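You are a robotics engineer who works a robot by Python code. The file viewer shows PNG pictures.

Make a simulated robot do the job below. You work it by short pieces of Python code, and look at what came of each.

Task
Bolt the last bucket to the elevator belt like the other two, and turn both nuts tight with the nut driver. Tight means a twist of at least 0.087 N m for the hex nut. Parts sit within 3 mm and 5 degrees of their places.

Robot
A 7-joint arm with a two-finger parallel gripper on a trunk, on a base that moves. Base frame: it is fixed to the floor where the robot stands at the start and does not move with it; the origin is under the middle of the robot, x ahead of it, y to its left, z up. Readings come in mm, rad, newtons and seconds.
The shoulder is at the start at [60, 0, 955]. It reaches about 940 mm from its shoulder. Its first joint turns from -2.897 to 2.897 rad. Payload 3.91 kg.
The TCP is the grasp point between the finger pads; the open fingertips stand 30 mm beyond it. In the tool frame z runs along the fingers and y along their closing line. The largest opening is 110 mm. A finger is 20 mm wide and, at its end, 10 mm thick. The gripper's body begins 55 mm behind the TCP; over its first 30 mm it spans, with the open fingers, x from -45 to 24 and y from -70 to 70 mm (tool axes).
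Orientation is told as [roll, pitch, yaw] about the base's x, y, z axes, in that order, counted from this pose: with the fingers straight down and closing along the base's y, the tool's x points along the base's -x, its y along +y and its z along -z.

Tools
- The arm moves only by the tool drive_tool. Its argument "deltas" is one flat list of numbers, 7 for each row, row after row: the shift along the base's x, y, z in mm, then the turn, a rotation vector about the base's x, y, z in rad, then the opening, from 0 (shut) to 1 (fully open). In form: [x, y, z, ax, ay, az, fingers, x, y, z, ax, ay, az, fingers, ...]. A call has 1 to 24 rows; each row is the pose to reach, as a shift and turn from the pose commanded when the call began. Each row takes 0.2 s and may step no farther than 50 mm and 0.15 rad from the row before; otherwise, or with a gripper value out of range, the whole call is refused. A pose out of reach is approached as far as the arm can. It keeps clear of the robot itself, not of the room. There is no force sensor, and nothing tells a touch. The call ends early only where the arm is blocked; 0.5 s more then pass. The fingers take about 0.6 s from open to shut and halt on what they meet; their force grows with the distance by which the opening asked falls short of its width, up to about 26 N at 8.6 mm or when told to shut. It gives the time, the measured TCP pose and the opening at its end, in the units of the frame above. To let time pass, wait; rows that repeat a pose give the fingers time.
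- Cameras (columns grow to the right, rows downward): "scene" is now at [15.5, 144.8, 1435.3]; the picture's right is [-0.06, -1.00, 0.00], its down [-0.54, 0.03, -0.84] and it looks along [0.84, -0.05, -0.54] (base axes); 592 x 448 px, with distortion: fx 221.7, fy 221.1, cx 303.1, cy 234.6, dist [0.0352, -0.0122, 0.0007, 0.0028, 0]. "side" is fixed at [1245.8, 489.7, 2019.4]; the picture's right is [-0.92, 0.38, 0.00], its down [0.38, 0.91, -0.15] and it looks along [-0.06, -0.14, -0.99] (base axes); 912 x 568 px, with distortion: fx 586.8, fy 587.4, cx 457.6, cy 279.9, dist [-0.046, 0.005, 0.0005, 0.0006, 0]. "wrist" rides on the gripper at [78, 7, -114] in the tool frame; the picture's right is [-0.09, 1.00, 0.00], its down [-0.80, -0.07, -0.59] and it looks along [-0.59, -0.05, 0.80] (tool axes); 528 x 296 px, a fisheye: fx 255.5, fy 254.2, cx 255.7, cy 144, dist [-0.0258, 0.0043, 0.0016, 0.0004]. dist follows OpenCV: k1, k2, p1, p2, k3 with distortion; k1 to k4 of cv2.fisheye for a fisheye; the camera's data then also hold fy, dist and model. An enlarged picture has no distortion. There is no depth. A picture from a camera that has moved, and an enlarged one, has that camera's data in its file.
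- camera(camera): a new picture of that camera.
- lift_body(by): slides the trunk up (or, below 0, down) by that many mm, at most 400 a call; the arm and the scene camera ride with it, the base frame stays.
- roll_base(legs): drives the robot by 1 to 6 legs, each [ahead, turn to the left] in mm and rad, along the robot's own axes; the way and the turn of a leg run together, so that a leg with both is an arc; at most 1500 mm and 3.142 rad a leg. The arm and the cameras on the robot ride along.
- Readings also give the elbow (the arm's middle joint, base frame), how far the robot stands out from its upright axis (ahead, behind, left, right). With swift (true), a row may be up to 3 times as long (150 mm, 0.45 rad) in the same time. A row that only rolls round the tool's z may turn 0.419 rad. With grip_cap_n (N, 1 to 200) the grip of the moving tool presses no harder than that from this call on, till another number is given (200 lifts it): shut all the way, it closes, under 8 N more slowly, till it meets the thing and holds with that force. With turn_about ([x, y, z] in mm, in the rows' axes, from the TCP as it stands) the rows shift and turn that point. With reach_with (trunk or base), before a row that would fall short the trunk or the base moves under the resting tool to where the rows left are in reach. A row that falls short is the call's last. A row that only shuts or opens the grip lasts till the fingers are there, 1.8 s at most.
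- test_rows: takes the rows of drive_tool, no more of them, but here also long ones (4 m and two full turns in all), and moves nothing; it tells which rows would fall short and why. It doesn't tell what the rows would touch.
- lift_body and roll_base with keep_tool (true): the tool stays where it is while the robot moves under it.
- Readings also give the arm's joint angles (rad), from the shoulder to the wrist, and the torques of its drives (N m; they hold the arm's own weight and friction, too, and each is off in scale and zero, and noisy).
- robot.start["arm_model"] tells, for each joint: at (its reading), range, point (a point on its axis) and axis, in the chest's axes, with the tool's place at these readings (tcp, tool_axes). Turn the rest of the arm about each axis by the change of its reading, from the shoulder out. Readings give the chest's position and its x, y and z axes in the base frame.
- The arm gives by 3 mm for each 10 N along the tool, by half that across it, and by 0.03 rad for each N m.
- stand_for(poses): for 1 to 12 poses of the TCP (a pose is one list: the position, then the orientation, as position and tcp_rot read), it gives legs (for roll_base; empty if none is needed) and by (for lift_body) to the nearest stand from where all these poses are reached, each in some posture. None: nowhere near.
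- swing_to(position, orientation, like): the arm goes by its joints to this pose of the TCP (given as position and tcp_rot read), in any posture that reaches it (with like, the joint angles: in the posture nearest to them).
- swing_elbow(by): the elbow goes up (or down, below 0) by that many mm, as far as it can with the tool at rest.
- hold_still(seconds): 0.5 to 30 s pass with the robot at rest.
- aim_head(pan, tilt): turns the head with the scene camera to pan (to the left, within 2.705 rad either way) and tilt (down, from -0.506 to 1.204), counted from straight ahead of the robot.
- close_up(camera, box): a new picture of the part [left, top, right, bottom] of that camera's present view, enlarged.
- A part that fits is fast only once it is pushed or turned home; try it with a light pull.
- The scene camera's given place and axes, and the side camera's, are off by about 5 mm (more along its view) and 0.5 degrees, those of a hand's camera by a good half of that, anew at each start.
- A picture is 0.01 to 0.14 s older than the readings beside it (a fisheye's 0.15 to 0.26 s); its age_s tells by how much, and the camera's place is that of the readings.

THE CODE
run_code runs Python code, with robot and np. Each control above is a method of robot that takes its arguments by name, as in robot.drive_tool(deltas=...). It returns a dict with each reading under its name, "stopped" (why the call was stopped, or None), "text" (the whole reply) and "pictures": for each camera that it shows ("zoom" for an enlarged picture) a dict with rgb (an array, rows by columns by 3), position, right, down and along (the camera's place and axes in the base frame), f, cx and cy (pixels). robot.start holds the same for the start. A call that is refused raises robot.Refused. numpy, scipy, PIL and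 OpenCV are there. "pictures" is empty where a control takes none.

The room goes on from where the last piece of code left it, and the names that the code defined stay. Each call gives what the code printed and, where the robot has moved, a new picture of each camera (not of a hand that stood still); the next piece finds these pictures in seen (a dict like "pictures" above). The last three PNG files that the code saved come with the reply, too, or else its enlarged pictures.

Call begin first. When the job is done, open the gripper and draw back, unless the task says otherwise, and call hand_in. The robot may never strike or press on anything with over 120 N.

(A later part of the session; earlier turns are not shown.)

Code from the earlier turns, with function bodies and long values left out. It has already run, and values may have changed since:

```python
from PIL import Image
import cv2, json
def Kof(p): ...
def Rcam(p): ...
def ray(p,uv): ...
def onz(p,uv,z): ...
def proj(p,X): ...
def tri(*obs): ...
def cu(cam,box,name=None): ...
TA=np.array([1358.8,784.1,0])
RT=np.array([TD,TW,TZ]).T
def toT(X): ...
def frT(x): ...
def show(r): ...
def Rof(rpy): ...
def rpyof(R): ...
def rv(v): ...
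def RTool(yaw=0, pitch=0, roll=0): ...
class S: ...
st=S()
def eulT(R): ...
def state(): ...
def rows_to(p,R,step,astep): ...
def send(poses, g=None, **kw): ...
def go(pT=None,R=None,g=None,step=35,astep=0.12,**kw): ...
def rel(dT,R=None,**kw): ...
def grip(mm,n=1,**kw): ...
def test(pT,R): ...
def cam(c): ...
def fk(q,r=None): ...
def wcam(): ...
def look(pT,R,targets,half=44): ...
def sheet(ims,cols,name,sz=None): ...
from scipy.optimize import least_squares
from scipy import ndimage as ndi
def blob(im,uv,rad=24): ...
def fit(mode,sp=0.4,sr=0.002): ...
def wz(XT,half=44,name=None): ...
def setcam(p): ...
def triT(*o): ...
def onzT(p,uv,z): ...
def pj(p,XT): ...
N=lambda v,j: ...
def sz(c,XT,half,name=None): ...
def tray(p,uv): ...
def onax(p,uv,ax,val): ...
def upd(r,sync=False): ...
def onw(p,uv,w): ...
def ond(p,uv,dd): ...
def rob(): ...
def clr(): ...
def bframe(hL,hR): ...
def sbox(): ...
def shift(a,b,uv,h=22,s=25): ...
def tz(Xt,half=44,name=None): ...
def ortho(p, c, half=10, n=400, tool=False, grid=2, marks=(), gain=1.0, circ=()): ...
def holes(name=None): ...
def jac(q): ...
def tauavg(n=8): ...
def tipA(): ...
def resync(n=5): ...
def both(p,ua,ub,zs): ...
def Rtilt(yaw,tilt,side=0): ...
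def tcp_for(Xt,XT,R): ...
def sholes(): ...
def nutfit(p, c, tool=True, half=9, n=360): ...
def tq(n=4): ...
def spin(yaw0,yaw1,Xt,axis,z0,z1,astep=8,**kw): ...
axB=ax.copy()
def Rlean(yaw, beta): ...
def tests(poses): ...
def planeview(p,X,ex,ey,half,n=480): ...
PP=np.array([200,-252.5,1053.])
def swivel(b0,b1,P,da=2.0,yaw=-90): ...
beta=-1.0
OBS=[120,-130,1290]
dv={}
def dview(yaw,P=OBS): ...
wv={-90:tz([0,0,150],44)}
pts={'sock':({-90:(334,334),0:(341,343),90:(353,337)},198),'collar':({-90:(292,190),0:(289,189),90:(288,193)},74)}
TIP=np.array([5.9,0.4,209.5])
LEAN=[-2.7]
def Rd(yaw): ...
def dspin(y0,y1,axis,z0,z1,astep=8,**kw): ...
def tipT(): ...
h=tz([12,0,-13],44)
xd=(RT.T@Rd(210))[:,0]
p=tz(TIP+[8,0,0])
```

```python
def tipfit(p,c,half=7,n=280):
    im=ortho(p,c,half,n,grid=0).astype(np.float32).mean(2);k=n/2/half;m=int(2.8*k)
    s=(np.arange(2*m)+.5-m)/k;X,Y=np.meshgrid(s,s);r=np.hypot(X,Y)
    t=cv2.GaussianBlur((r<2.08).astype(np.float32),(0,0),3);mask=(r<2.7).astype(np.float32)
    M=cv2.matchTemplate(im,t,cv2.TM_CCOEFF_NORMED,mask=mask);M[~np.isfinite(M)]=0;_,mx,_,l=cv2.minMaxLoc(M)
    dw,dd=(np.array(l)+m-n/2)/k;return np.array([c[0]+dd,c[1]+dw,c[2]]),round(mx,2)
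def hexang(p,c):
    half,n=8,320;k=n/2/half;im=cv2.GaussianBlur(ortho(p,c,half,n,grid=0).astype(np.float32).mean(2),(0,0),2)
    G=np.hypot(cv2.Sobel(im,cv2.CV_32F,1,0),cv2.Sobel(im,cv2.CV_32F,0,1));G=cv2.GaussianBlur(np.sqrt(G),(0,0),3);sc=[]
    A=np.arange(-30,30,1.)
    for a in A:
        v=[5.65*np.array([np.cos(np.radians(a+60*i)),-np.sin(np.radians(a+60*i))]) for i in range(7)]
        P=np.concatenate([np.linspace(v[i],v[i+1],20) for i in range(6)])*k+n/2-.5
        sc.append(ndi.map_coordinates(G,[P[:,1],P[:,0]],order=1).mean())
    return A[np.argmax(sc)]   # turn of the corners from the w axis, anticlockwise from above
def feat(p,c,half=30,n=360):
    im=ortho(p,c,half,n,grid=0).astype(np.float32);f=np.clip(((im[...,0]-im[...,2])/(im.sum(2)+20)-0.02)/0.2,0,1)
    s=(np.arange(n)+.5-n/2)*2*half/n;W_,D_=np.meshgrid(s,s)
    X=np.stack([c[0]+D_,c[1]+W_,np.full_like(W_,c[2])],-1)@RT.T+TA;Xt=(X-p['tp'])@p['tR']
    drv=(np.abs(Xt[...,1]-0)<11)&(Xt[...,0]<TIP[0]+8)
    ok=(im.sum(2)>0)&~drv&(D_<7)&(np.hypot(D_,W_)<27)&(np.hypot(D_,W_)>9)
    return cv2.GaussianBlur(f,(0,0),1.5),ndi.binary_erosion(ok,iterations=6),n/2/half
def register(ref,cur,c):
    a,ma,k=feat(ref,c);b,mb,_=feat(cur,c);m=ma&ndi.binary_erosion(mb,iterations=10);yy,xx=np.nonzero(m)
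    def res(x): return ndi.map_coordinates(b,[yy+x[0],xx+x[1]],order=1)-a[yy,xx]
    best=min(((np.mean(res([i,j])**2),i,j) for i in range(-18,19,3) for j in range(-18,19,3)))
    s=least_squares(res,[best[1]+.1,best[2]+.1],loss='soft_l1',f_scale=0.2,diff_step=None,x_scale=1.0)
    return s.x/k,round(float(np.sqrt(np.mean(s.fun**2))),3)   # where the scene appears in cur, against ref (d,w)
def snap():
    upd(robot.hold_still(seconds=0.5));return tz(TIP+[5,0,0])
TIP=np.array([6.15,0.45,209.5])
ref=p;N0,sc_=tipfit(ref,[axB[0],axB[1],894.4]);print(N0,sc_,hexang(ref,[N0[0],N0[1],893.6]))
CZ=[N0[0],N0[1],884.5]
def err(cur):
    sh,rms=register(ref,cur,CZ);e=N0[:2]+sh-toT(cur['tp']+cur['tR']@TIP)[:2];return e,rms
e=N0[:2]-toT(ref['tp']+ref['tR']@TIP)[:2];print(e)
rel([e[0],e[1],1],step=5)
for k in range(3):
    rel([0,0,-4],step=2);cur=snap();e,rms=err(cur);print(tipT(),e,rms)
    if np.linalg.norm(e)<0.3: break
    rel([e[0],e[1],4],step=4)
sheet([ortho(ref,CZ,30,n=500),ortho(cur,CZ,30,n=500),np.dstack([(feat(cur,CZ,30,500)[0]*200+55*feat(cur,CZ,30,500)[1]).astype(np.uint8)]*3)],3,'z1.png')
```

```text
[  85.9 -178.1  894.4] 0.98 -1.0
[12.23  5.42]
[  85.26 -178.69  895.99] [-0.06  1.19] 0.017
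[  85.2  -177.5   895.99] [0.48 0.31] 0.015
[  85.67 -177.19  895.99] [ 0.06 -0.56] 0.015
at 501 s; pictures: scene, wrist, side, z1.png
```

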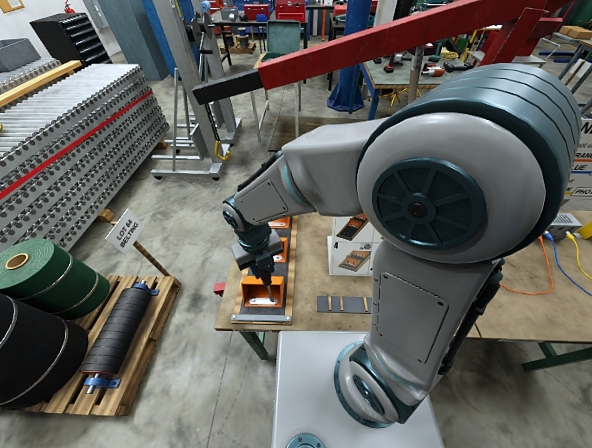

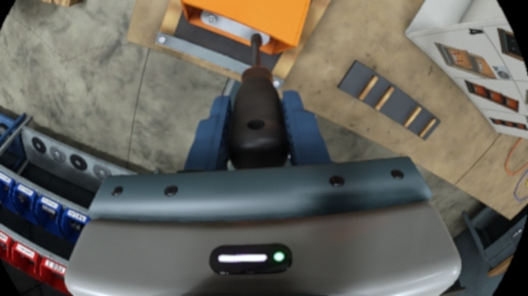

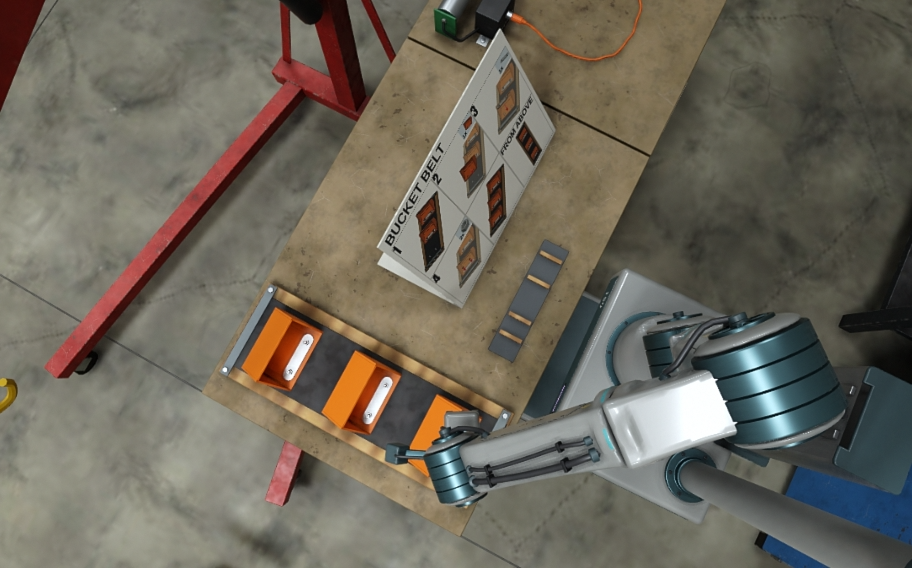

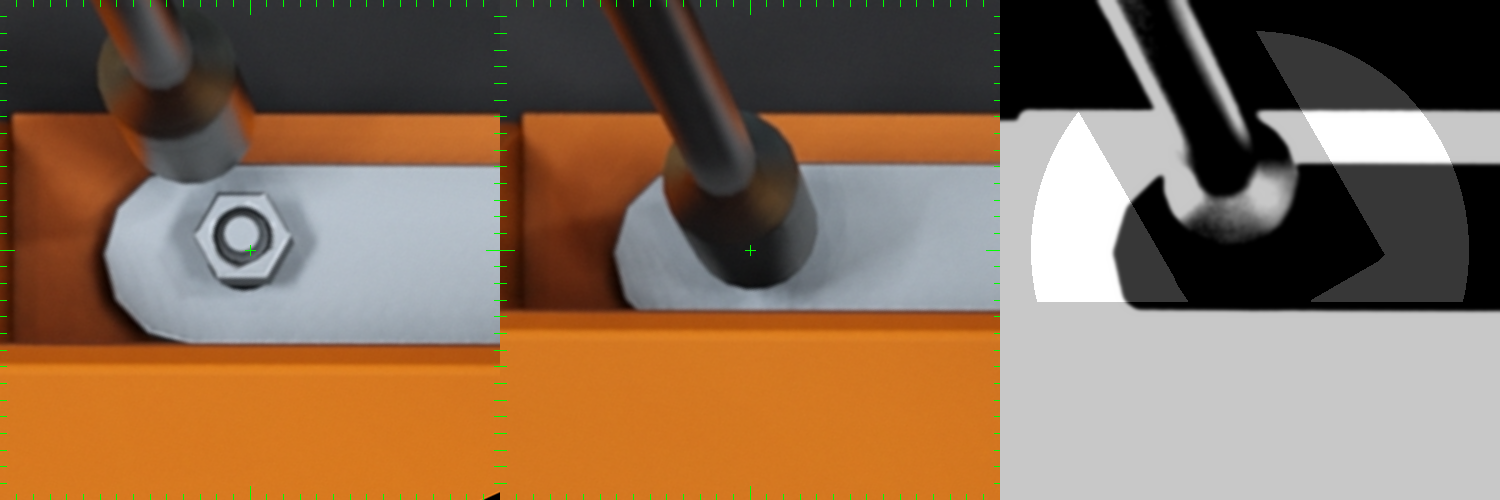

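```python
SIG=np.array([0.3,0.35,0.25,0.17,0.05,0.06,0.03])
def force(dt,Xt=None):
    # push of the world on the tip (table frame), and twist about the vertical, from a change in the drive torques
    J=jac(st.q);r=st.cR@(TIP if Xt is None else Xt)/1000
    Jv=J[:3]+np.cross(J[3:].T,r).T
    A=-np.c_[Jv.T@RT,J[5]]
    return np.linalg.lstsq(A/SIG[:,None],dt/SIG,rcond=None)[0]
rel([0,0,-4],step=2);cur=snap();e,rms=err(cur);print(tipT(),e,rms)
t0=tq(4);ims=[]
for k in range(4):
    rel([0,0,-1.6],step=1.6);t=tq(2);cur=tz(TIP+[5,0,0]);e,rms=err(cur);F=force(t-t0)
    print(tipT(),toT(st.p)-toT(st.cp),'err',e,'F',F);ims.append(ortho(cur,CZ,20,n=400,gain=1.4))
    if F[2]>4: break
sheet(ims,4,'z1.png')
```

```text
[  85.73 -177.76  895.99] [-0.19 -0.29] 0.015
[  85.73 -177.76  894.39] [ 0.42  1.58 -0.15] err [-0.18 -0.43] F [-0.02  0.01 -0.22 -0.01]
[  85.73 -177.76  892.79] [0.09 0.55 0.45] err [0.07 0.42] F [-0.23  0.27 -0.35 -0.02]
[  85.73 -177.76  891.19] [0.68 0.32 0.75] err [0.08 0.43] F [-0.32  0.72  0.04 -0.02]
[  85.73 -177.76  889.59] [ 1.15 -0.99  1.75] err [-0.03  0.38] F [-0.14  0.44 -0.51 -0.01]
at 510 s; pictures: scene, wrist, side, z1.png
```

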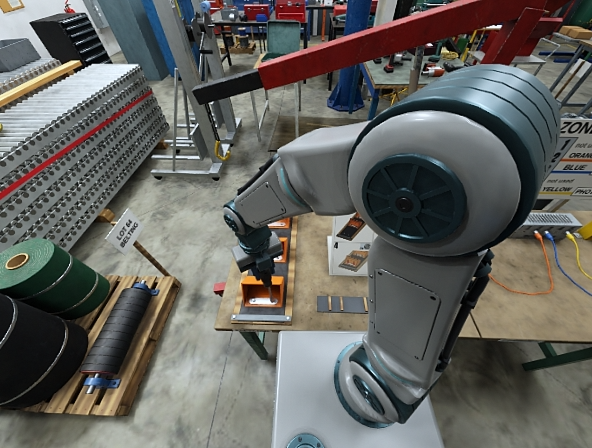

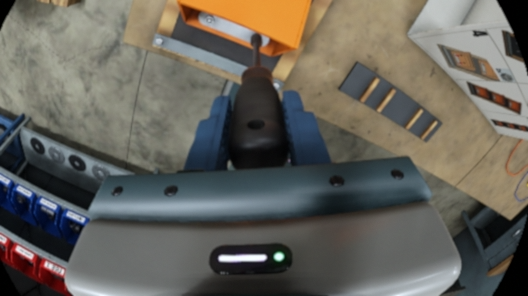

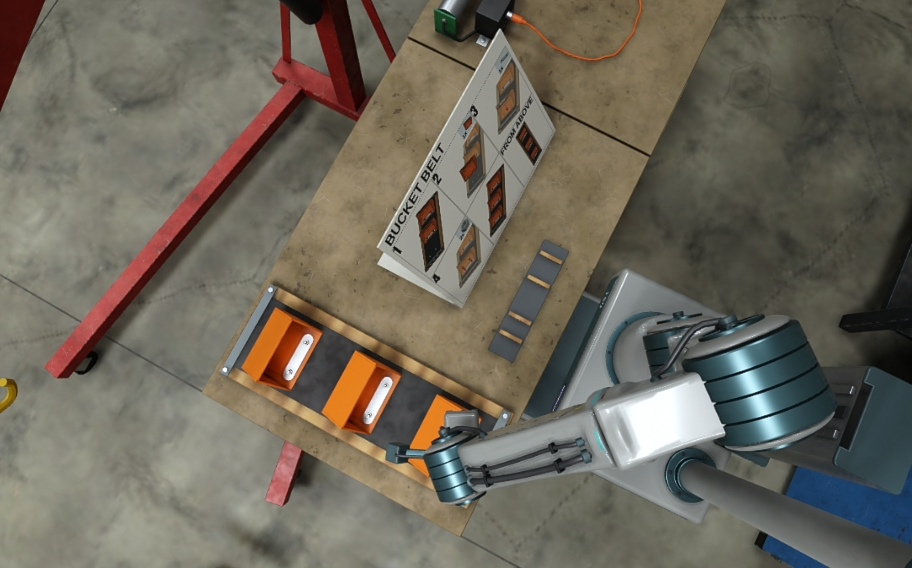

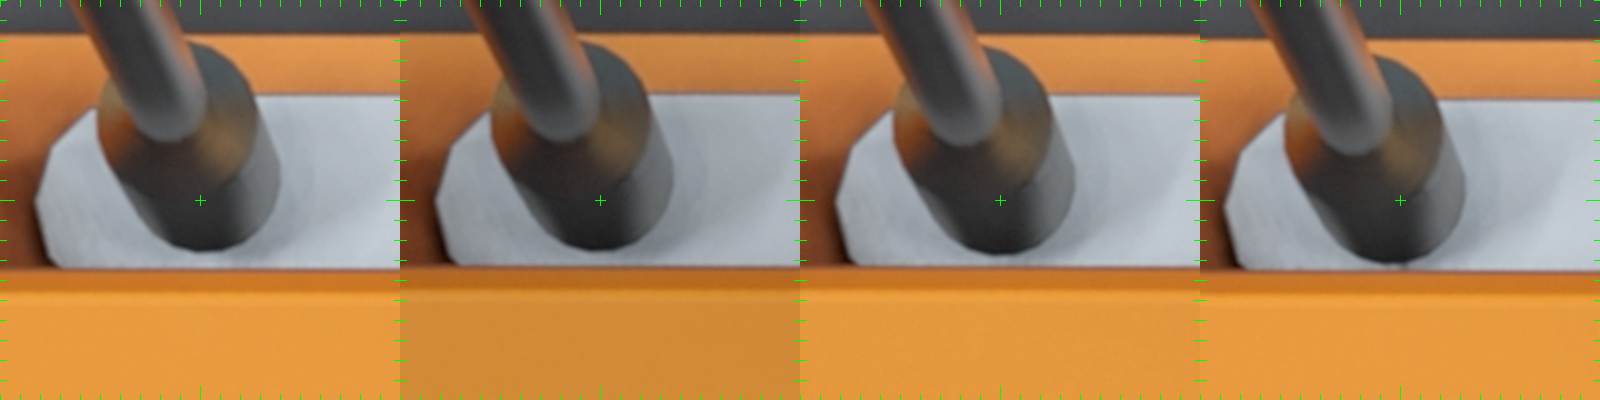

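```python
for k in range(5):
    rel([0,0,-1.5],step=1.6);t=tq(2);cur=tz(TIP+[5,0,0]);e,rms=err(cur);F=force(t-t0)
    print(tipT(),toT(st.p)-toT(st.cp),'err',e,'F',F)
    if F[2]>2.5: break
sheet([ortho(cur,CZ,20,n=500,gain=1.4),ortho(cur,TIP,20,n=500,tool=True,circ=[7.45],gain=1.4)],2,'z1.png')
```

```text
[  85.73 -177.76  888.09] [-0.    0.76  1.75] err [-0.03  0.39] F [-0.29  0.81 -0.16  0.  ]
[  85.73 -177.76  886.59] [-0.81  0.26  0.15] err [0.19 0.55] F [-0.15  0.44 -0.2   0.01]
[  85.73 -177.76  885.09] [0.98 0.06 0.55] err [0.26 0.58] F [-0.09  0.87  1.37  0.01]
[  85.73 -177.76  883.59] [0.31 0.5  3.05] err [0.32 0.63] F [-0.74  0.36  6.59  0.  ]
at 516 s; pictures: scene, wrist, side, z1.png
```

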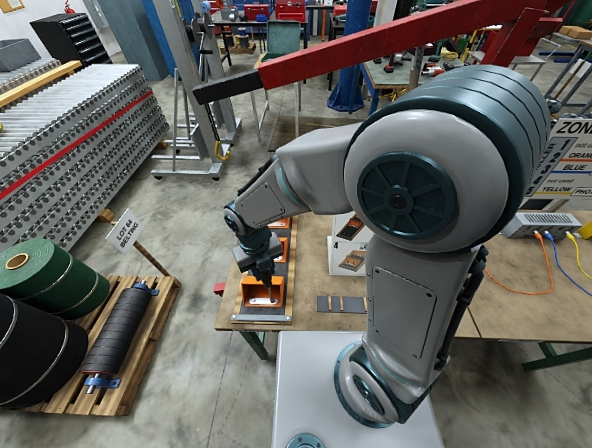

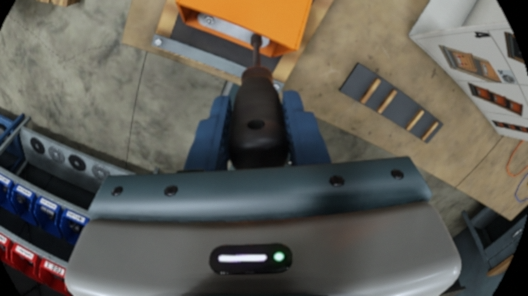

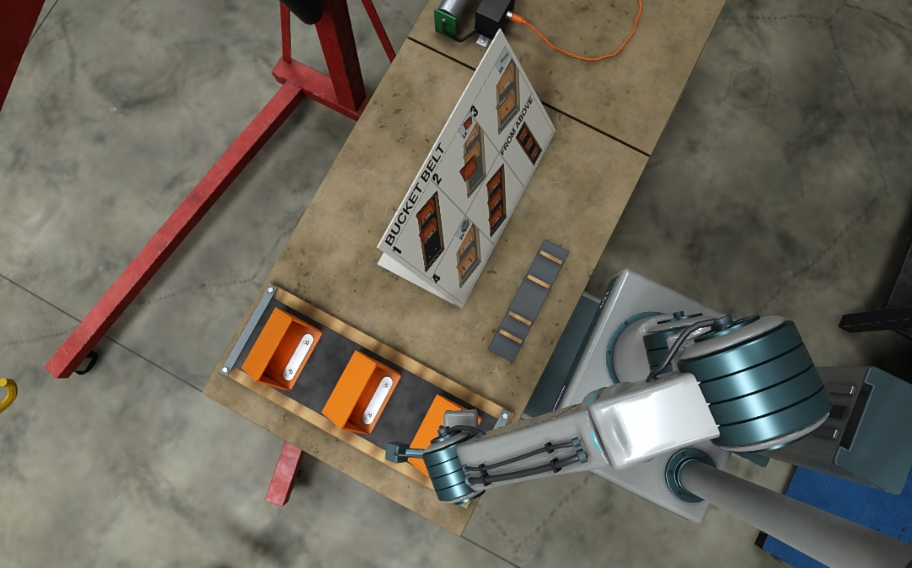

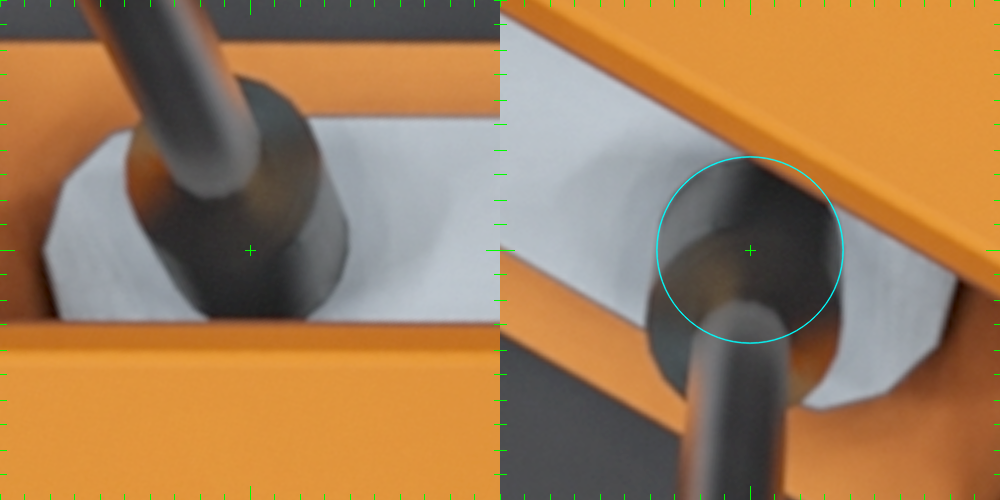

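```python
AX=np.array([85.7,-177.4]);ZW=886.5
go(tcp_for(TIP,[*AX,ZW],Rd(210)),step=1.5)
yaw=210;ims=[]
for k in range(5):
    dspin(yaw,yaw-60,AX,ZW,ZW,astep=7.5);yaw-=60;t=tq(3);cur=tz(TIP+[5,0,0])
    print(yaw,toT(st.p)-toT(st.cp),t,st.gap,st.q[6]);ims.append(ortho(cur,TIP,20,n=320,tool=True,circ=[7.45],gain=1.4))
    if t[6]>-0.05: break
sheet(ims,5,'z1.png')
```

```text
150 [ 0.53 -0.05  1.24] [  0.01 -11.63   0.27  -5.78   0.06   0.04  -0.15] 31.6 -1.822
90 [ 0.97  0.69 -0.16] [  0.3  -11.59   0.02  -6.19  -0.08  -0.36  -0.18] 31.6 -0.777
30 [ 0.17 -0.1   0.74] [  0.4  -11.26  -0.16  -6.33  -0.24  -0.4   -0.16] 31.6 0.356
-30 [-0.11  0.3   0.34] [  0.31 -11.42  -0.22  -6.13  -0.15  -0.18  -0.12] 31.6 1.431
-90 [0.77 0.67 1.14] [  0.26 -11.73  -0.27  -5.99  -0.19  -0.16  -0.17] 31.6 2.428
at 535 s; pictures: scene, wrist, side, z1.png
```

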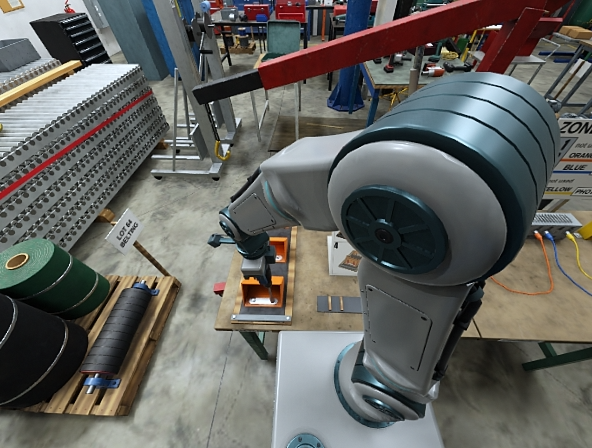

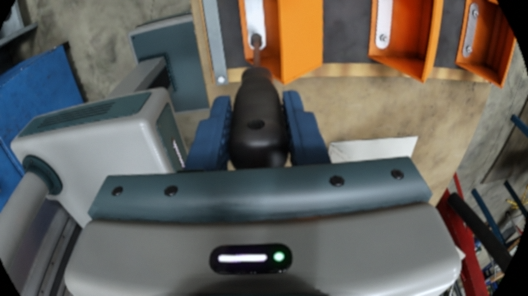

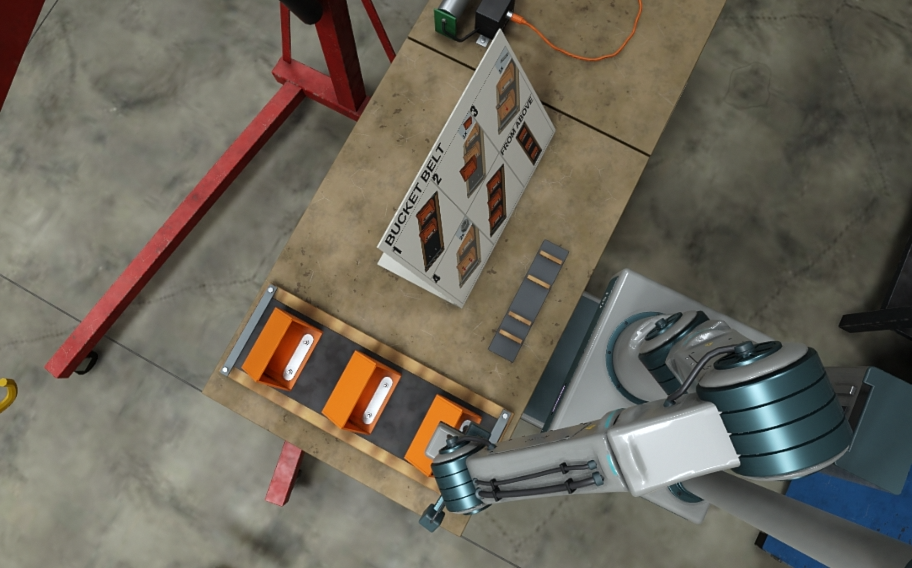

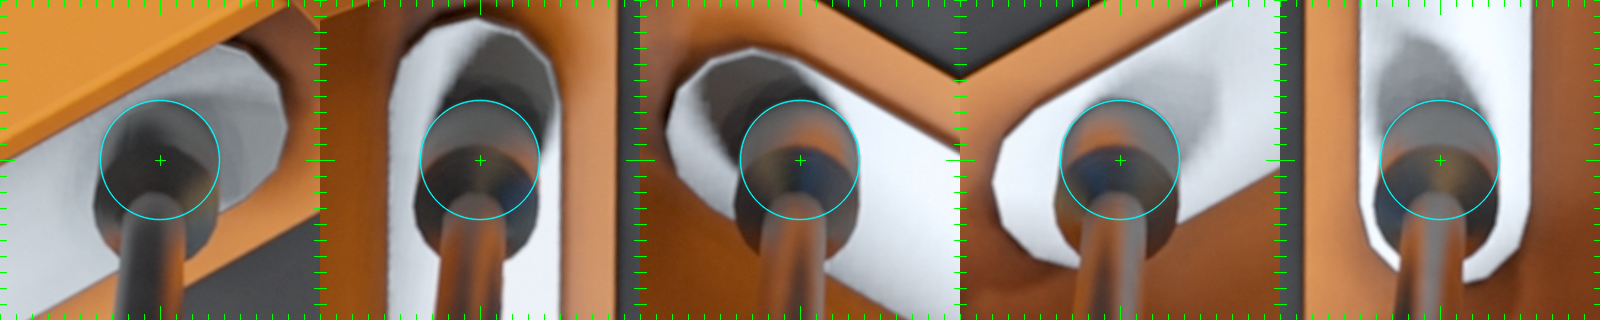

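```python
def liftoff(yaw,AX):
    go(tcp_for(TIP,[*AX,902],Rd(yaw)),step=3)
def hover(AX,yaw=210):
    xd=(RT.T@Rd(yaw))[:,0]
    go(tcp_for(TIP,[AX[0]-14*xd[0],AX[1]-14*xd[1],900],Rd(yaw)),step=5);upd(robot.hold_still(seconds=0.5))
    ref=tz(TIP+[8,0,0]);N0,sc=tipfit(ref,[AX[0],AX[1],894.4])
    ang=[hexang(ref,[N0[0],N0[1],z_]) for z_ in (893,892,891)]
    print('nut',N0,sc,'angle',ang);return ref,N0,ang
def hovpic(ref,N0): return [ortho(ref,TIP,12,n=400,tool=True,circ=[7.45],gain=1.3),ortho(ref,N0,8,n=400,circ=[2.05],gain=1.1)]
first=hovpic(ref,N0)
liftoff(yaw,AX);dspin(yaw,210,AX,902,902,astep=8.4);yaw=210
ref,N0,ang=hover(AX)
sheet(first+hovpic(ref,N0),4,'z1.png')
```

```text
nut [  86.2  -177.55  894.4 ] 0.99 angle [np.float64(0.0), np.float64(3.0), np.float64(2.0)]
at 546 s; pictures: scene, wrist, side, z1.png
```

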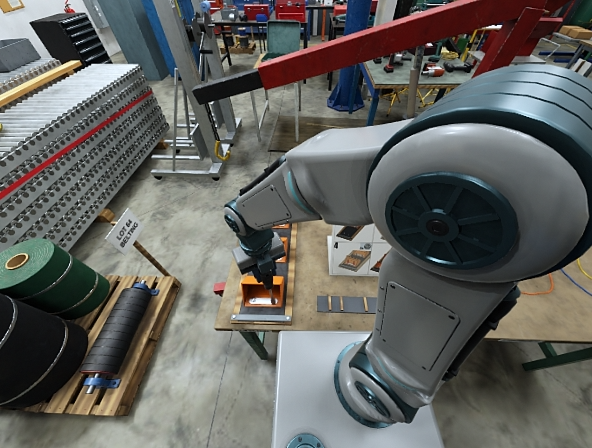

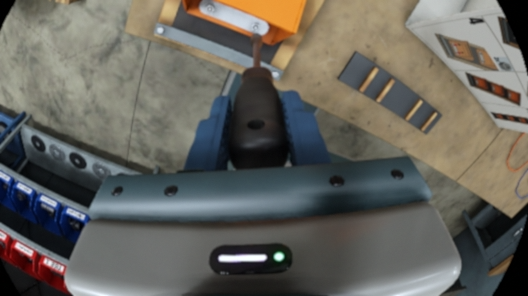

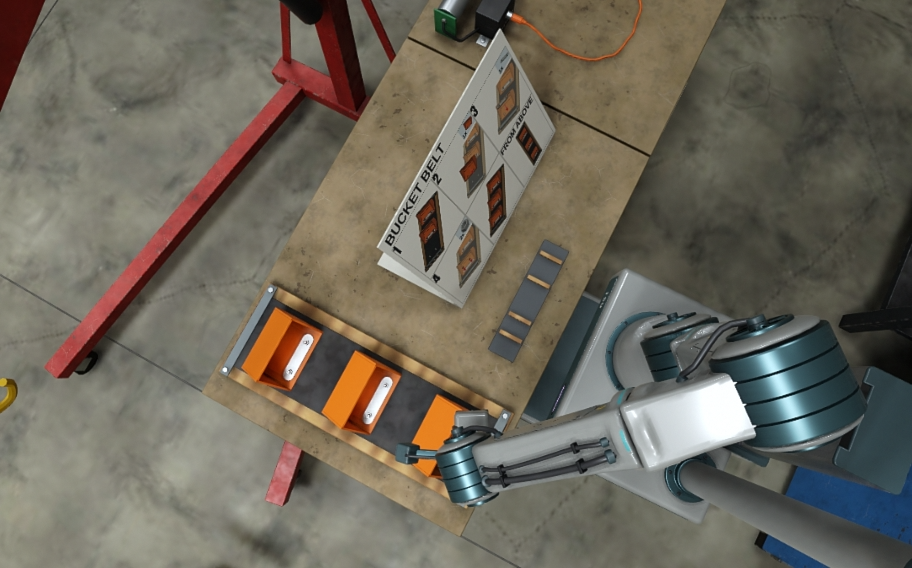

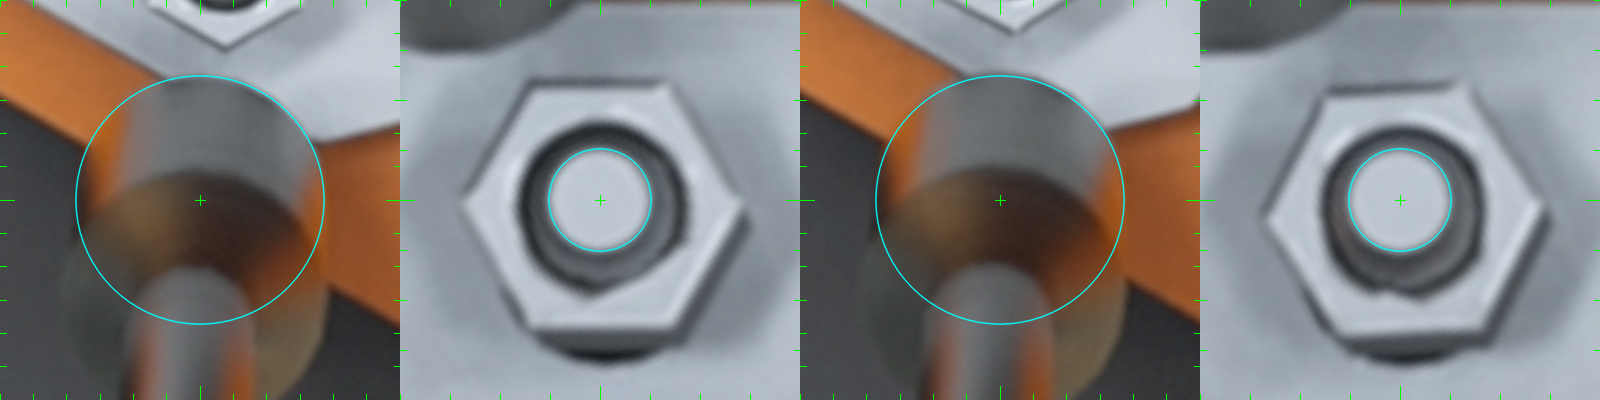

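```python
TIP=np.array([6.3,0.45,209.5])
def seat(ref_,N0_,yaw):
    global ref,N0,CZ
    ref,N0=ref_,N0_;CZ=[N0[0],N0[1],884.5]
    e=N0[:2]-toT(ref['tp']+ref['tR']@TIP)[:2];c=tipT()[:2]+e+[0.1,0.5]
    for k in range(5):
        go(tcp_for(TIP,[*c,900],Rd(yaw)),step=5);go(tcp_for(TIP,[*c,896],Rd(yaw)),step=2)
        cur=snap();e,rms=err(cur);print(' over',c,e,rms)
        if rms>0.08: print('bad match');return None
        if np.linalg.norm(e)<0.45: break
        c=c+0.8*e
    t0=tq(3)
    for z_ in (894.4,892.8,891.2,889.6,888.0,ZW):
        go(tcp_for(TIP,[*c,z_],Rd(yaw)),step=1.7);F=force(tq(2)-t0)
        if F[2]>3: print(' blocked at',z_,F);return None
    print(' seated',c,F);return c
def stroke(y0,y1,AX,da,lim=0.07):
    y=y0;log=[]
    while y>y1+1e-6:
        yn=max(y1,y-da);dspin(y,yn,AX,ZW,ZW,astep=7.5);y=yn;t7=st.tau[6]-T7
        if t7>lim*0.8: t7=tq(4)[6]-T7
        log.append((round(y,1),round(float(t7),2)))
        if t7>lim: print(log);return y,True
    print(log);return y,False
T7=-0.16
yaw=212;c_=seat(ref,N0,yaw)
if c_ is not None:
    AX=c_+[0,0.2];yaw,hit=stroke(yaw,-90,AX,15);print(yaw,hit,st.gap)
    if not hit:
        liftoff(yaw,AX);dspin(yaw,210,AX,902,902,astep=8.4);yaw=210
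        ref,N0,ang=hover(AX);sheet(hovpic(ref,N0),2,'z1.png')
```

```text
over [  85.73 -177.38] [ 0.02 -0.79] 0.017
 over [  85.75 -178.01] [-0.13  0.19] 0.016
 seated [  85.75 -178.01] [ 0.05  0.83  0.   -0.  ]
[(197, -0.02), (182, 0.01), (167, -0.04), (152, -0.03), (137, 0.04), (122, -0.03), (107, -0.06), (92, 0.0), (77, -0.04), (62, 0.0), (47, -0.03), (32, -0.02), (17, 0.0), (2, 0.01), (-13, -0.02), (-28, 0.02), (-43, 0.0), (-58, -0.01), (-73, 0.03), (-88, -0.03), (-90, 0.0)]
-90 False 31.6
nut [  85.6  -176.86  894.4 ] 0.99 angle [np.float64(-1.0), np.float64(2.0), np.float64(2.0)]
at 590 s; pictures: scene, wrist, side, z1.png
```

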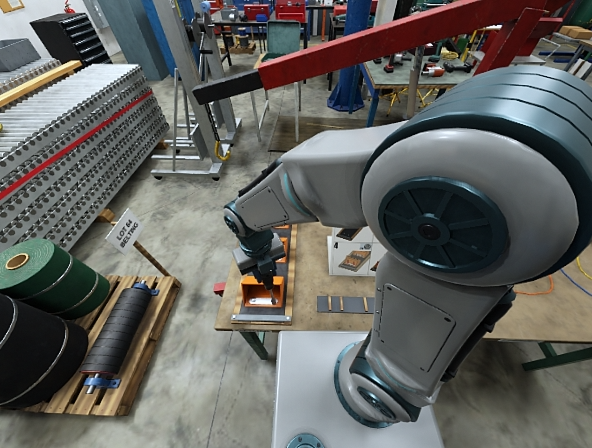

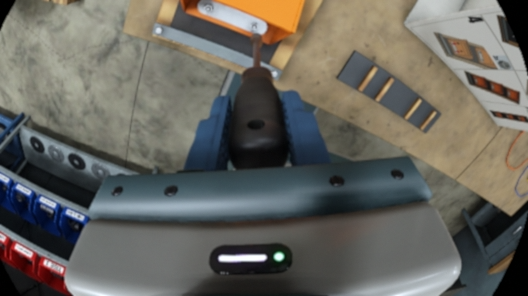

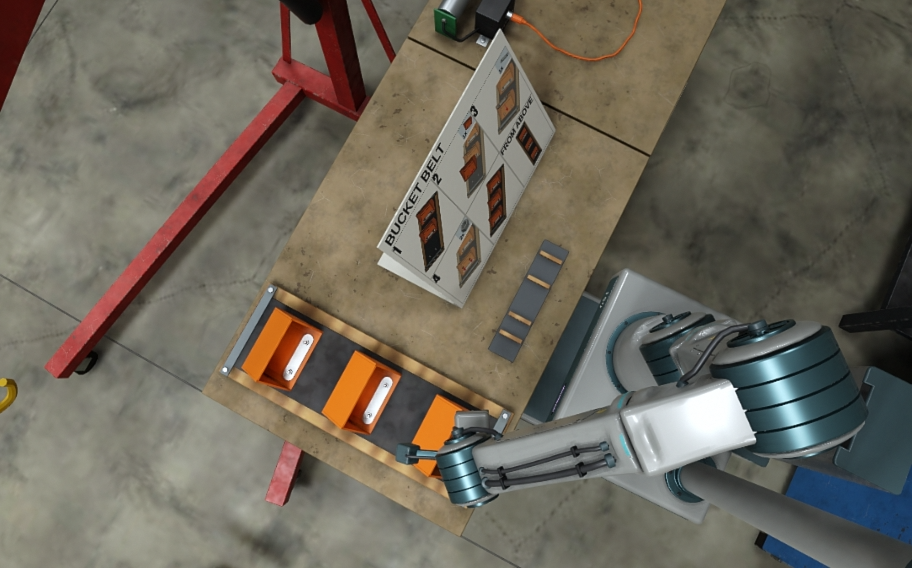

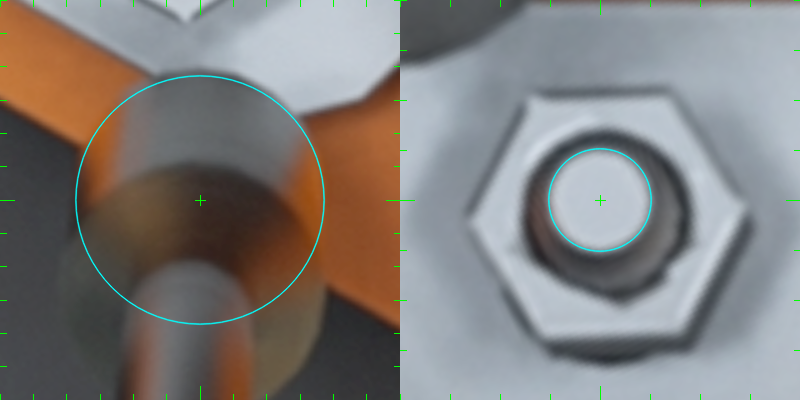

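```python
def tipmeasure(p):
    global TIP
    half,n=12,480;k=n/2/half;im=cv2.GaussianBlur(ortho(p,TIP,half,n,tool=True,grid=0).astype(np.float32).mean(2),(0,0),1.5)
    a=np.radians(np.linspace(-15,45,25));best=[]
    for dx in np.arange(-2,2.01,0.05):
        def ring(r): return ndi.map_coordinates(im,[n/2-.5-(dx+r*np.cos(a))*k,n/2-.5+r*np.sin(a)*k],order=1)
        best.append((np.mean(ring(7.7)-ring(7.2)),dx))
    sc,dx=max(best);print(' tip dx',round(dx,2),round(float(sc),1))
    if sc>12: TIP=TIP+[dx,0,0]
tipmeasure(ref);print(TIP)
yaw=211;c_=seat(ref,N0,yaw)
if c_ is not None:
    AX=c_+[0,0.2];yaw,hit=stroke(yaw,-90,AX,5);print(yaw,hit,st.gap)
    if not hit:
        liftoff(yaw,AX);dspin(yaw,210,AX,902,902,astep=8.4);yaw=210
        ref,N0,ang=hover(AX);tipmeasure(ref);sheet(hovpic(ref,N0),2,'z1.png')
```

```text
tip dx 0.4 69.2
[  6.7    0.45 209.5 ]
 over [  85.67 -175.96] [ 0.12 -0.07] 0.014
 blocked at 891.2 [-0.08 -0.07  3.95 -0.  ]
at 599 s; pictures: scene, wrist, side, 875_zoom.png
```

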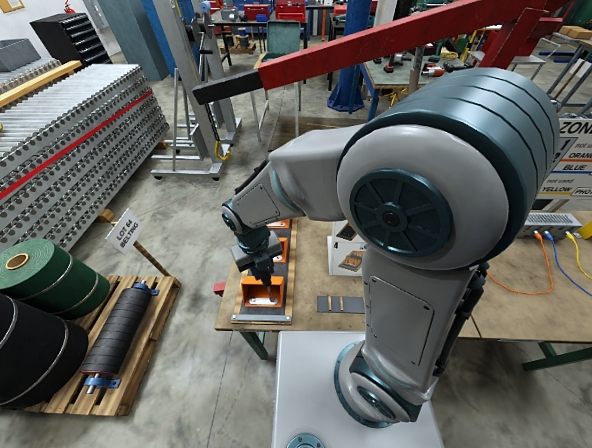

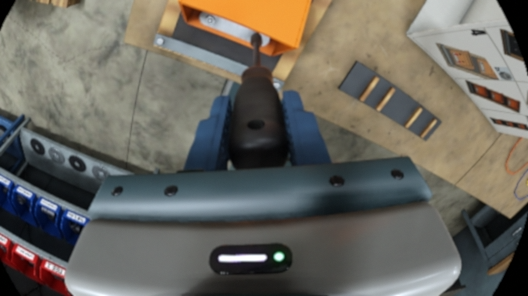

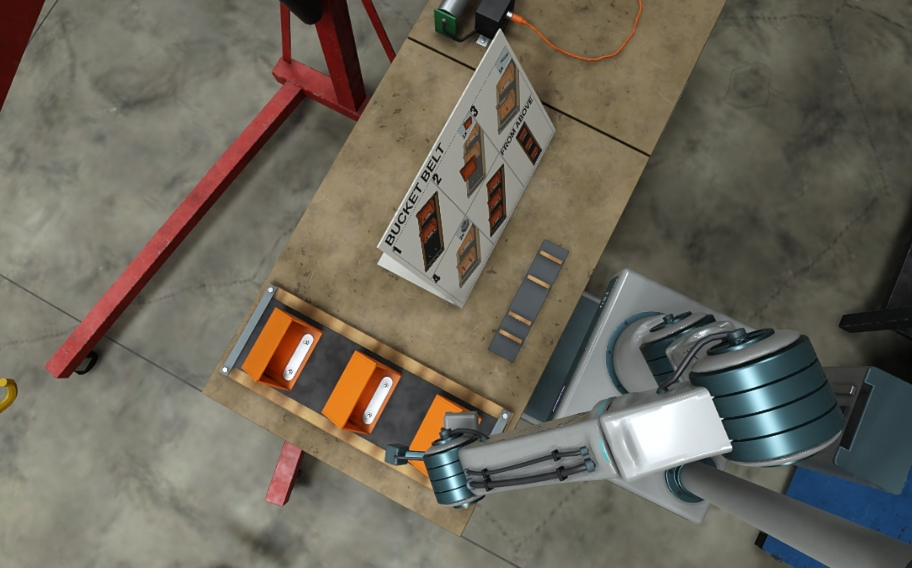

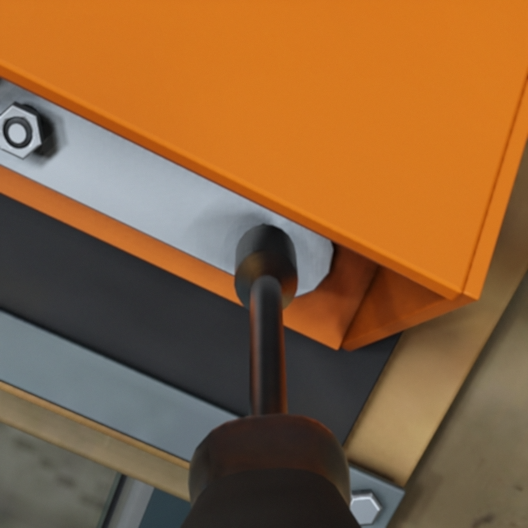

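```python
cur=snap();e,rms=err(cur);print(e,rms)
def wiggle(c,z_,yaw,r=0.9,da=3):
    P=[]
    for i in range(1,17):
        a=i*np.pi/4;rr=r*min(1,i/4,(16-i)/3);R=Rd(yaw+da*np.sin(a/2)*(i<16))
        P.append((frT(tcp_for(TIP,[c[0]+rr*np.cos(a),c[1]+rr*np.sin(a),z_],R)),R))
    send(P)
tb=tq(3);c_=tipT()[:2]+np.clip(e,-1,1)
wiggle(c_,891.2,yaw);t=tq(3);print(force(t-tb),toT(st.p)-toT(st.cp));cur=snap();print(err(cur))
```

```text
[-0.34 -0.49] 0.018
[ 0.22  0.05 -3.84 -0.01] [-0.64 -0.07  1.42]
(array([ 0.06, -0.07]), 0.015)
at 606 s; pictures: scene, wrist, side, 890_zoom.png, 899_zoom.png
```

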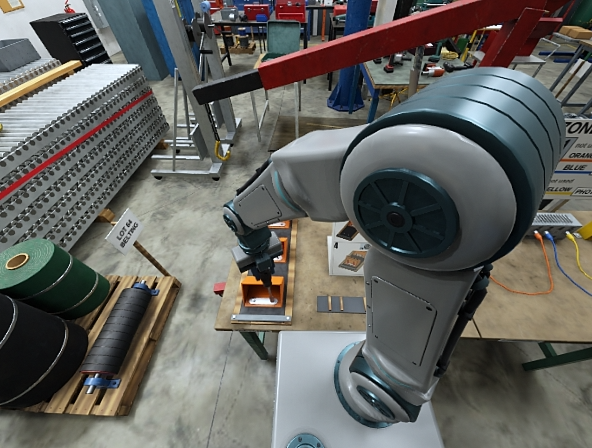

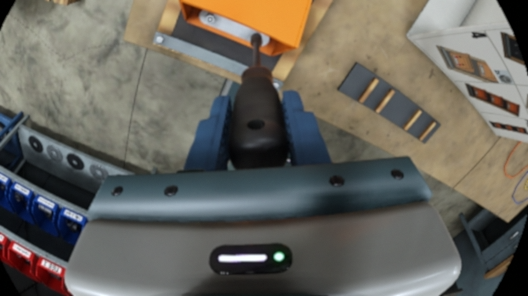

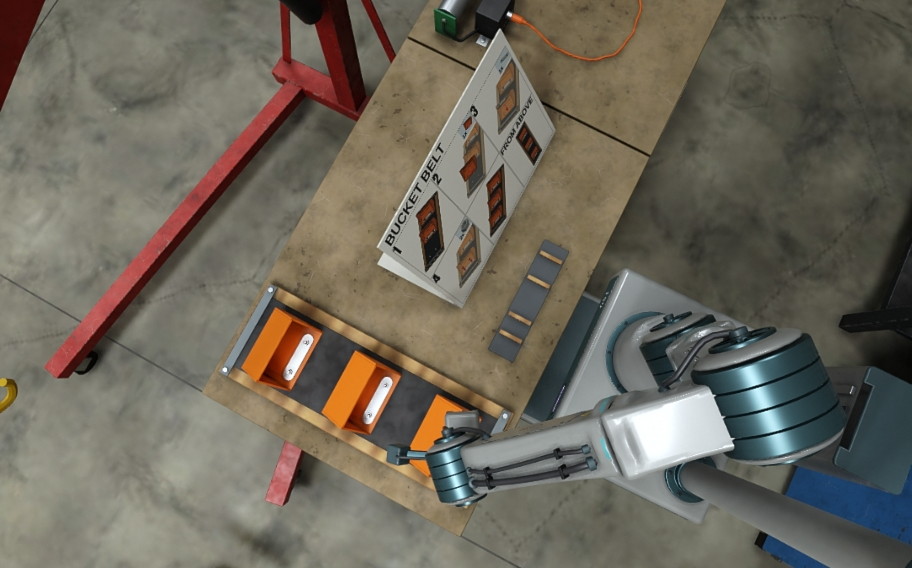

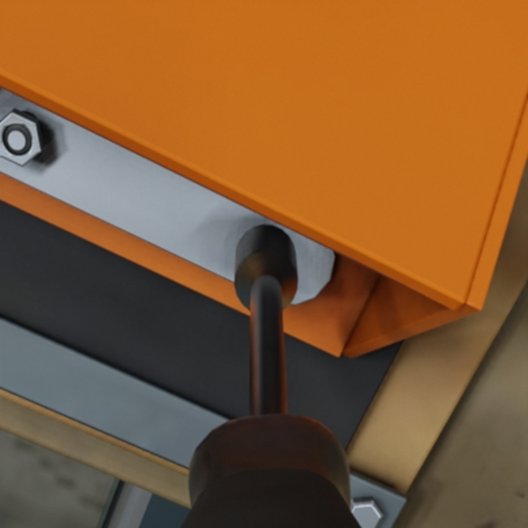

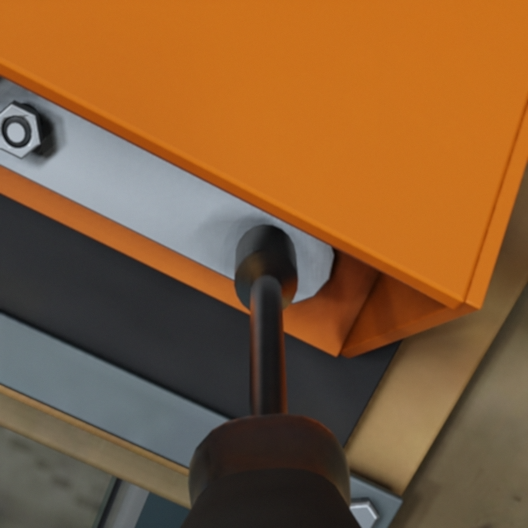

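```python
def sink(c,yaw,t0,zs):
    for z_ in zs:
        go(tcp_for(TIP,[*c,z_],Rd(yaw)),step=1.7);F=force(tq(2)-t0)
        for tr in range(2):
            if F[2]<=2.5 or z_<888.5: break
            e,rms=err(snap());print(' blocked at',z_,F,e);c=c+np.clip(e,-1,1)*(tr==0)
            wiggle(c,z_,yaw,0.9+0.4*tr,3+2*tr);F=force(tq(3)-t0)
        if F[2]>3: print(' still blocked at',z_,F);return None
    print(' seated',c,F);return c
def seat(ref_,N0_,yaw):
    global ref,N0,CZ
    ref,N0=ref_,N0_;CZ=[N0[0],N0[1],884.5]
    e=N0[:2]-toT(ref['tp']+ref['tR']@TIP)[:2];c=tipT()[:2]+e+[0.1,0.0]
    for k in range(5):
        go(tcp_for(TIP,[*c,900],Rd(yaw)),step=5);go(tcp_for(TIP,[*c,896],Rd(yaw)),step=2)
        cur=snap();e,rms=err(cur);print(' over',c,e,rms)
        if rms>0.08: print('bad match');return None
        if np.linalg.norm(e)<0.45: break
        c=c+0.8*e
    return sink(c,yaw,tq(3),(894.4,892.8,891.2,889.6,888.0,ZW))
c_=sink(c_,yaw,t,(889.6,888.0,ZW))
if c_ is not None:
    AX=c_+[0.2,-0.5];yaw,hit=stroke(yaw,-90,AX,5);print(yaw,hit,st.gap)
    if not hit:
        liftoff(yaw,AX);dspin(yaw,210,AX,902,902,astep=8.4);yaw=210
        ref,N0,ang=hover(AX);tipmeasure(ref);sheet(hovpic(ref,N0),2,'z1.png')
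```

```text
seated [  85.29 -176.41] [-0.24 -0.04 -0.25 -0.  ]
[(206, 0.0), (201, -0.03), (196, -0.02), (191, 0.01), (186, -0.02), (181, 0.0), (176, -0.01), (171, -0.04), (166, -0.06), (161, -0.03), (156, -0.06), (151, -0.01), (146, -0.04), (141, 0.04), (136, 0.03), (131, -0.05), (126, -0.01), (121, -0.01), (116, -0.02), (111, 0.02), (106, 0.0), (101, -0.06), (96, 0.02), (91, 0.05), (86, -0.04), (81, 0.0), (76, -0.04), (71, -0.03), (66, -0.04), (61, -0.01), (56, 0.0), (51, 0.01), (46, 0.05), (41, 0.02), (36, 0.0), (31, -0.02), (26, 0.01), (21, -0.0), (16, 0.02), (11, 0.04), (6, -0.03), (1, 0.0), (-4, -0.02), (-9, -0.07), (-14, 0.04), (-19, -0.02), (-24, 0.04), (-29, -0.01), (-34, -0.02), (-39, -0.05), (-44, 0.02), (-49, 0.01), (-54, 0.0), (-59, 0.0), (-64, -0.03), (-69, -0.01), (-74, -0.03), (-79, -0.03), (-84, 0.03), (-89, 0.05), (-90, 0.03)]
-90 False 31.6
nut [  86.49 -177.06  894.4 ] 0.98 angle [np.float64(-4.0), np.float64(2.0), np.float64(2.0)]
 tip dx 0.45 64.8
at 671 s; pictures: scene, wrist, side, z1.png
```

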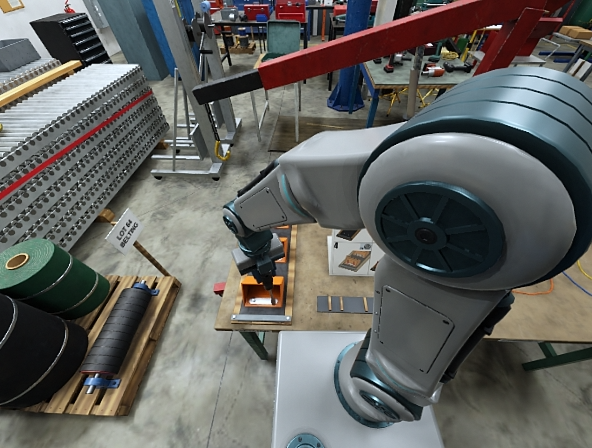

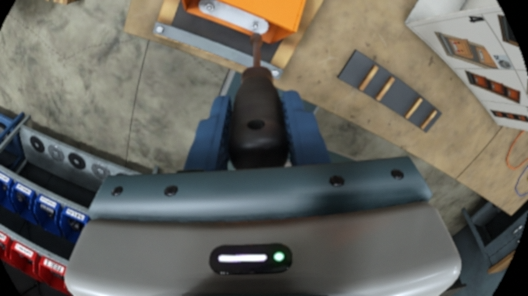

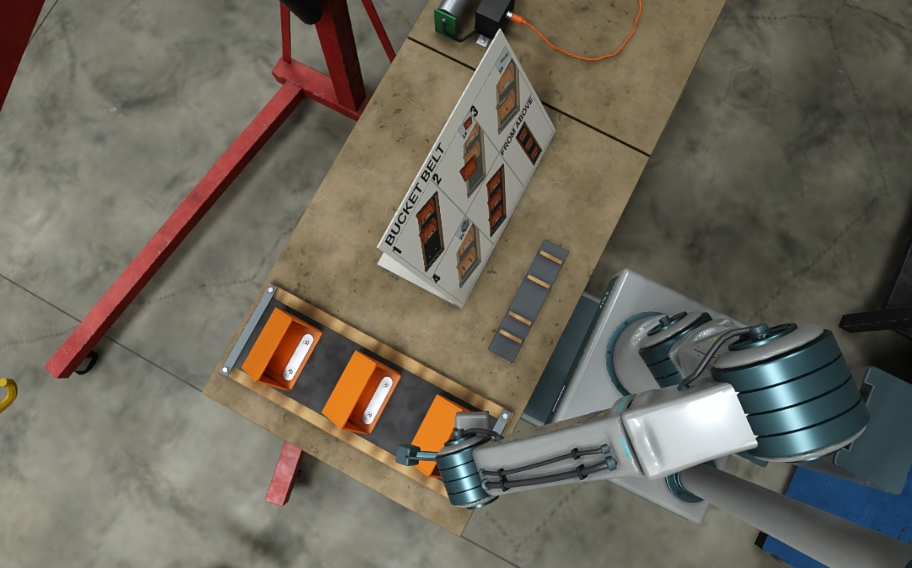

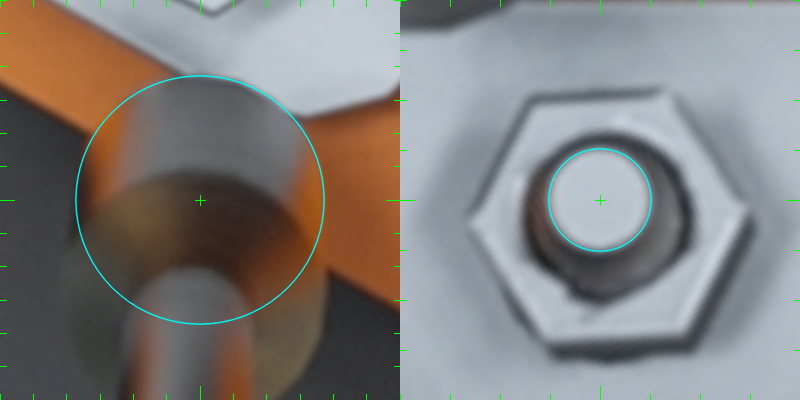

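```python
yaw=211;c_=seat(ref,N0,yaw)
if c_ is not None:
    AX=c_.copy();yaw,hit=stroke(yaw,-90,AX,3);print(yaw,hit,st.gap)
    print(tq(10))
```

```text
over [  86.64 -176.74] [-0.28 -0.83] 0.017
 over [  86.41 -177.41] [0.64 0.71] 0.017
 over [  86.92 -176.84] [-1.01  0.58] 0.018
 over [  86.11 -176.38] [-0.15 -0.46] 0.016
 over [  85.99 -176.75] [0.82 0.4 ] 0.017
 blocked at 889.6 [-0.09 -0.05  3.98 -0.  ] [-0.32 -0.31]
 blocked at 889.6 [-0.15 -0.57  7.01  0.  ] [-0.3  -0.38]
 still blocked at 889.6 [-0.04 -0.04  4.37 -0.01]
at 700 s; pictures: scene, wrist, side, 1017_zoom.png, 1034_zoom.png, 1040_zoom.png
```

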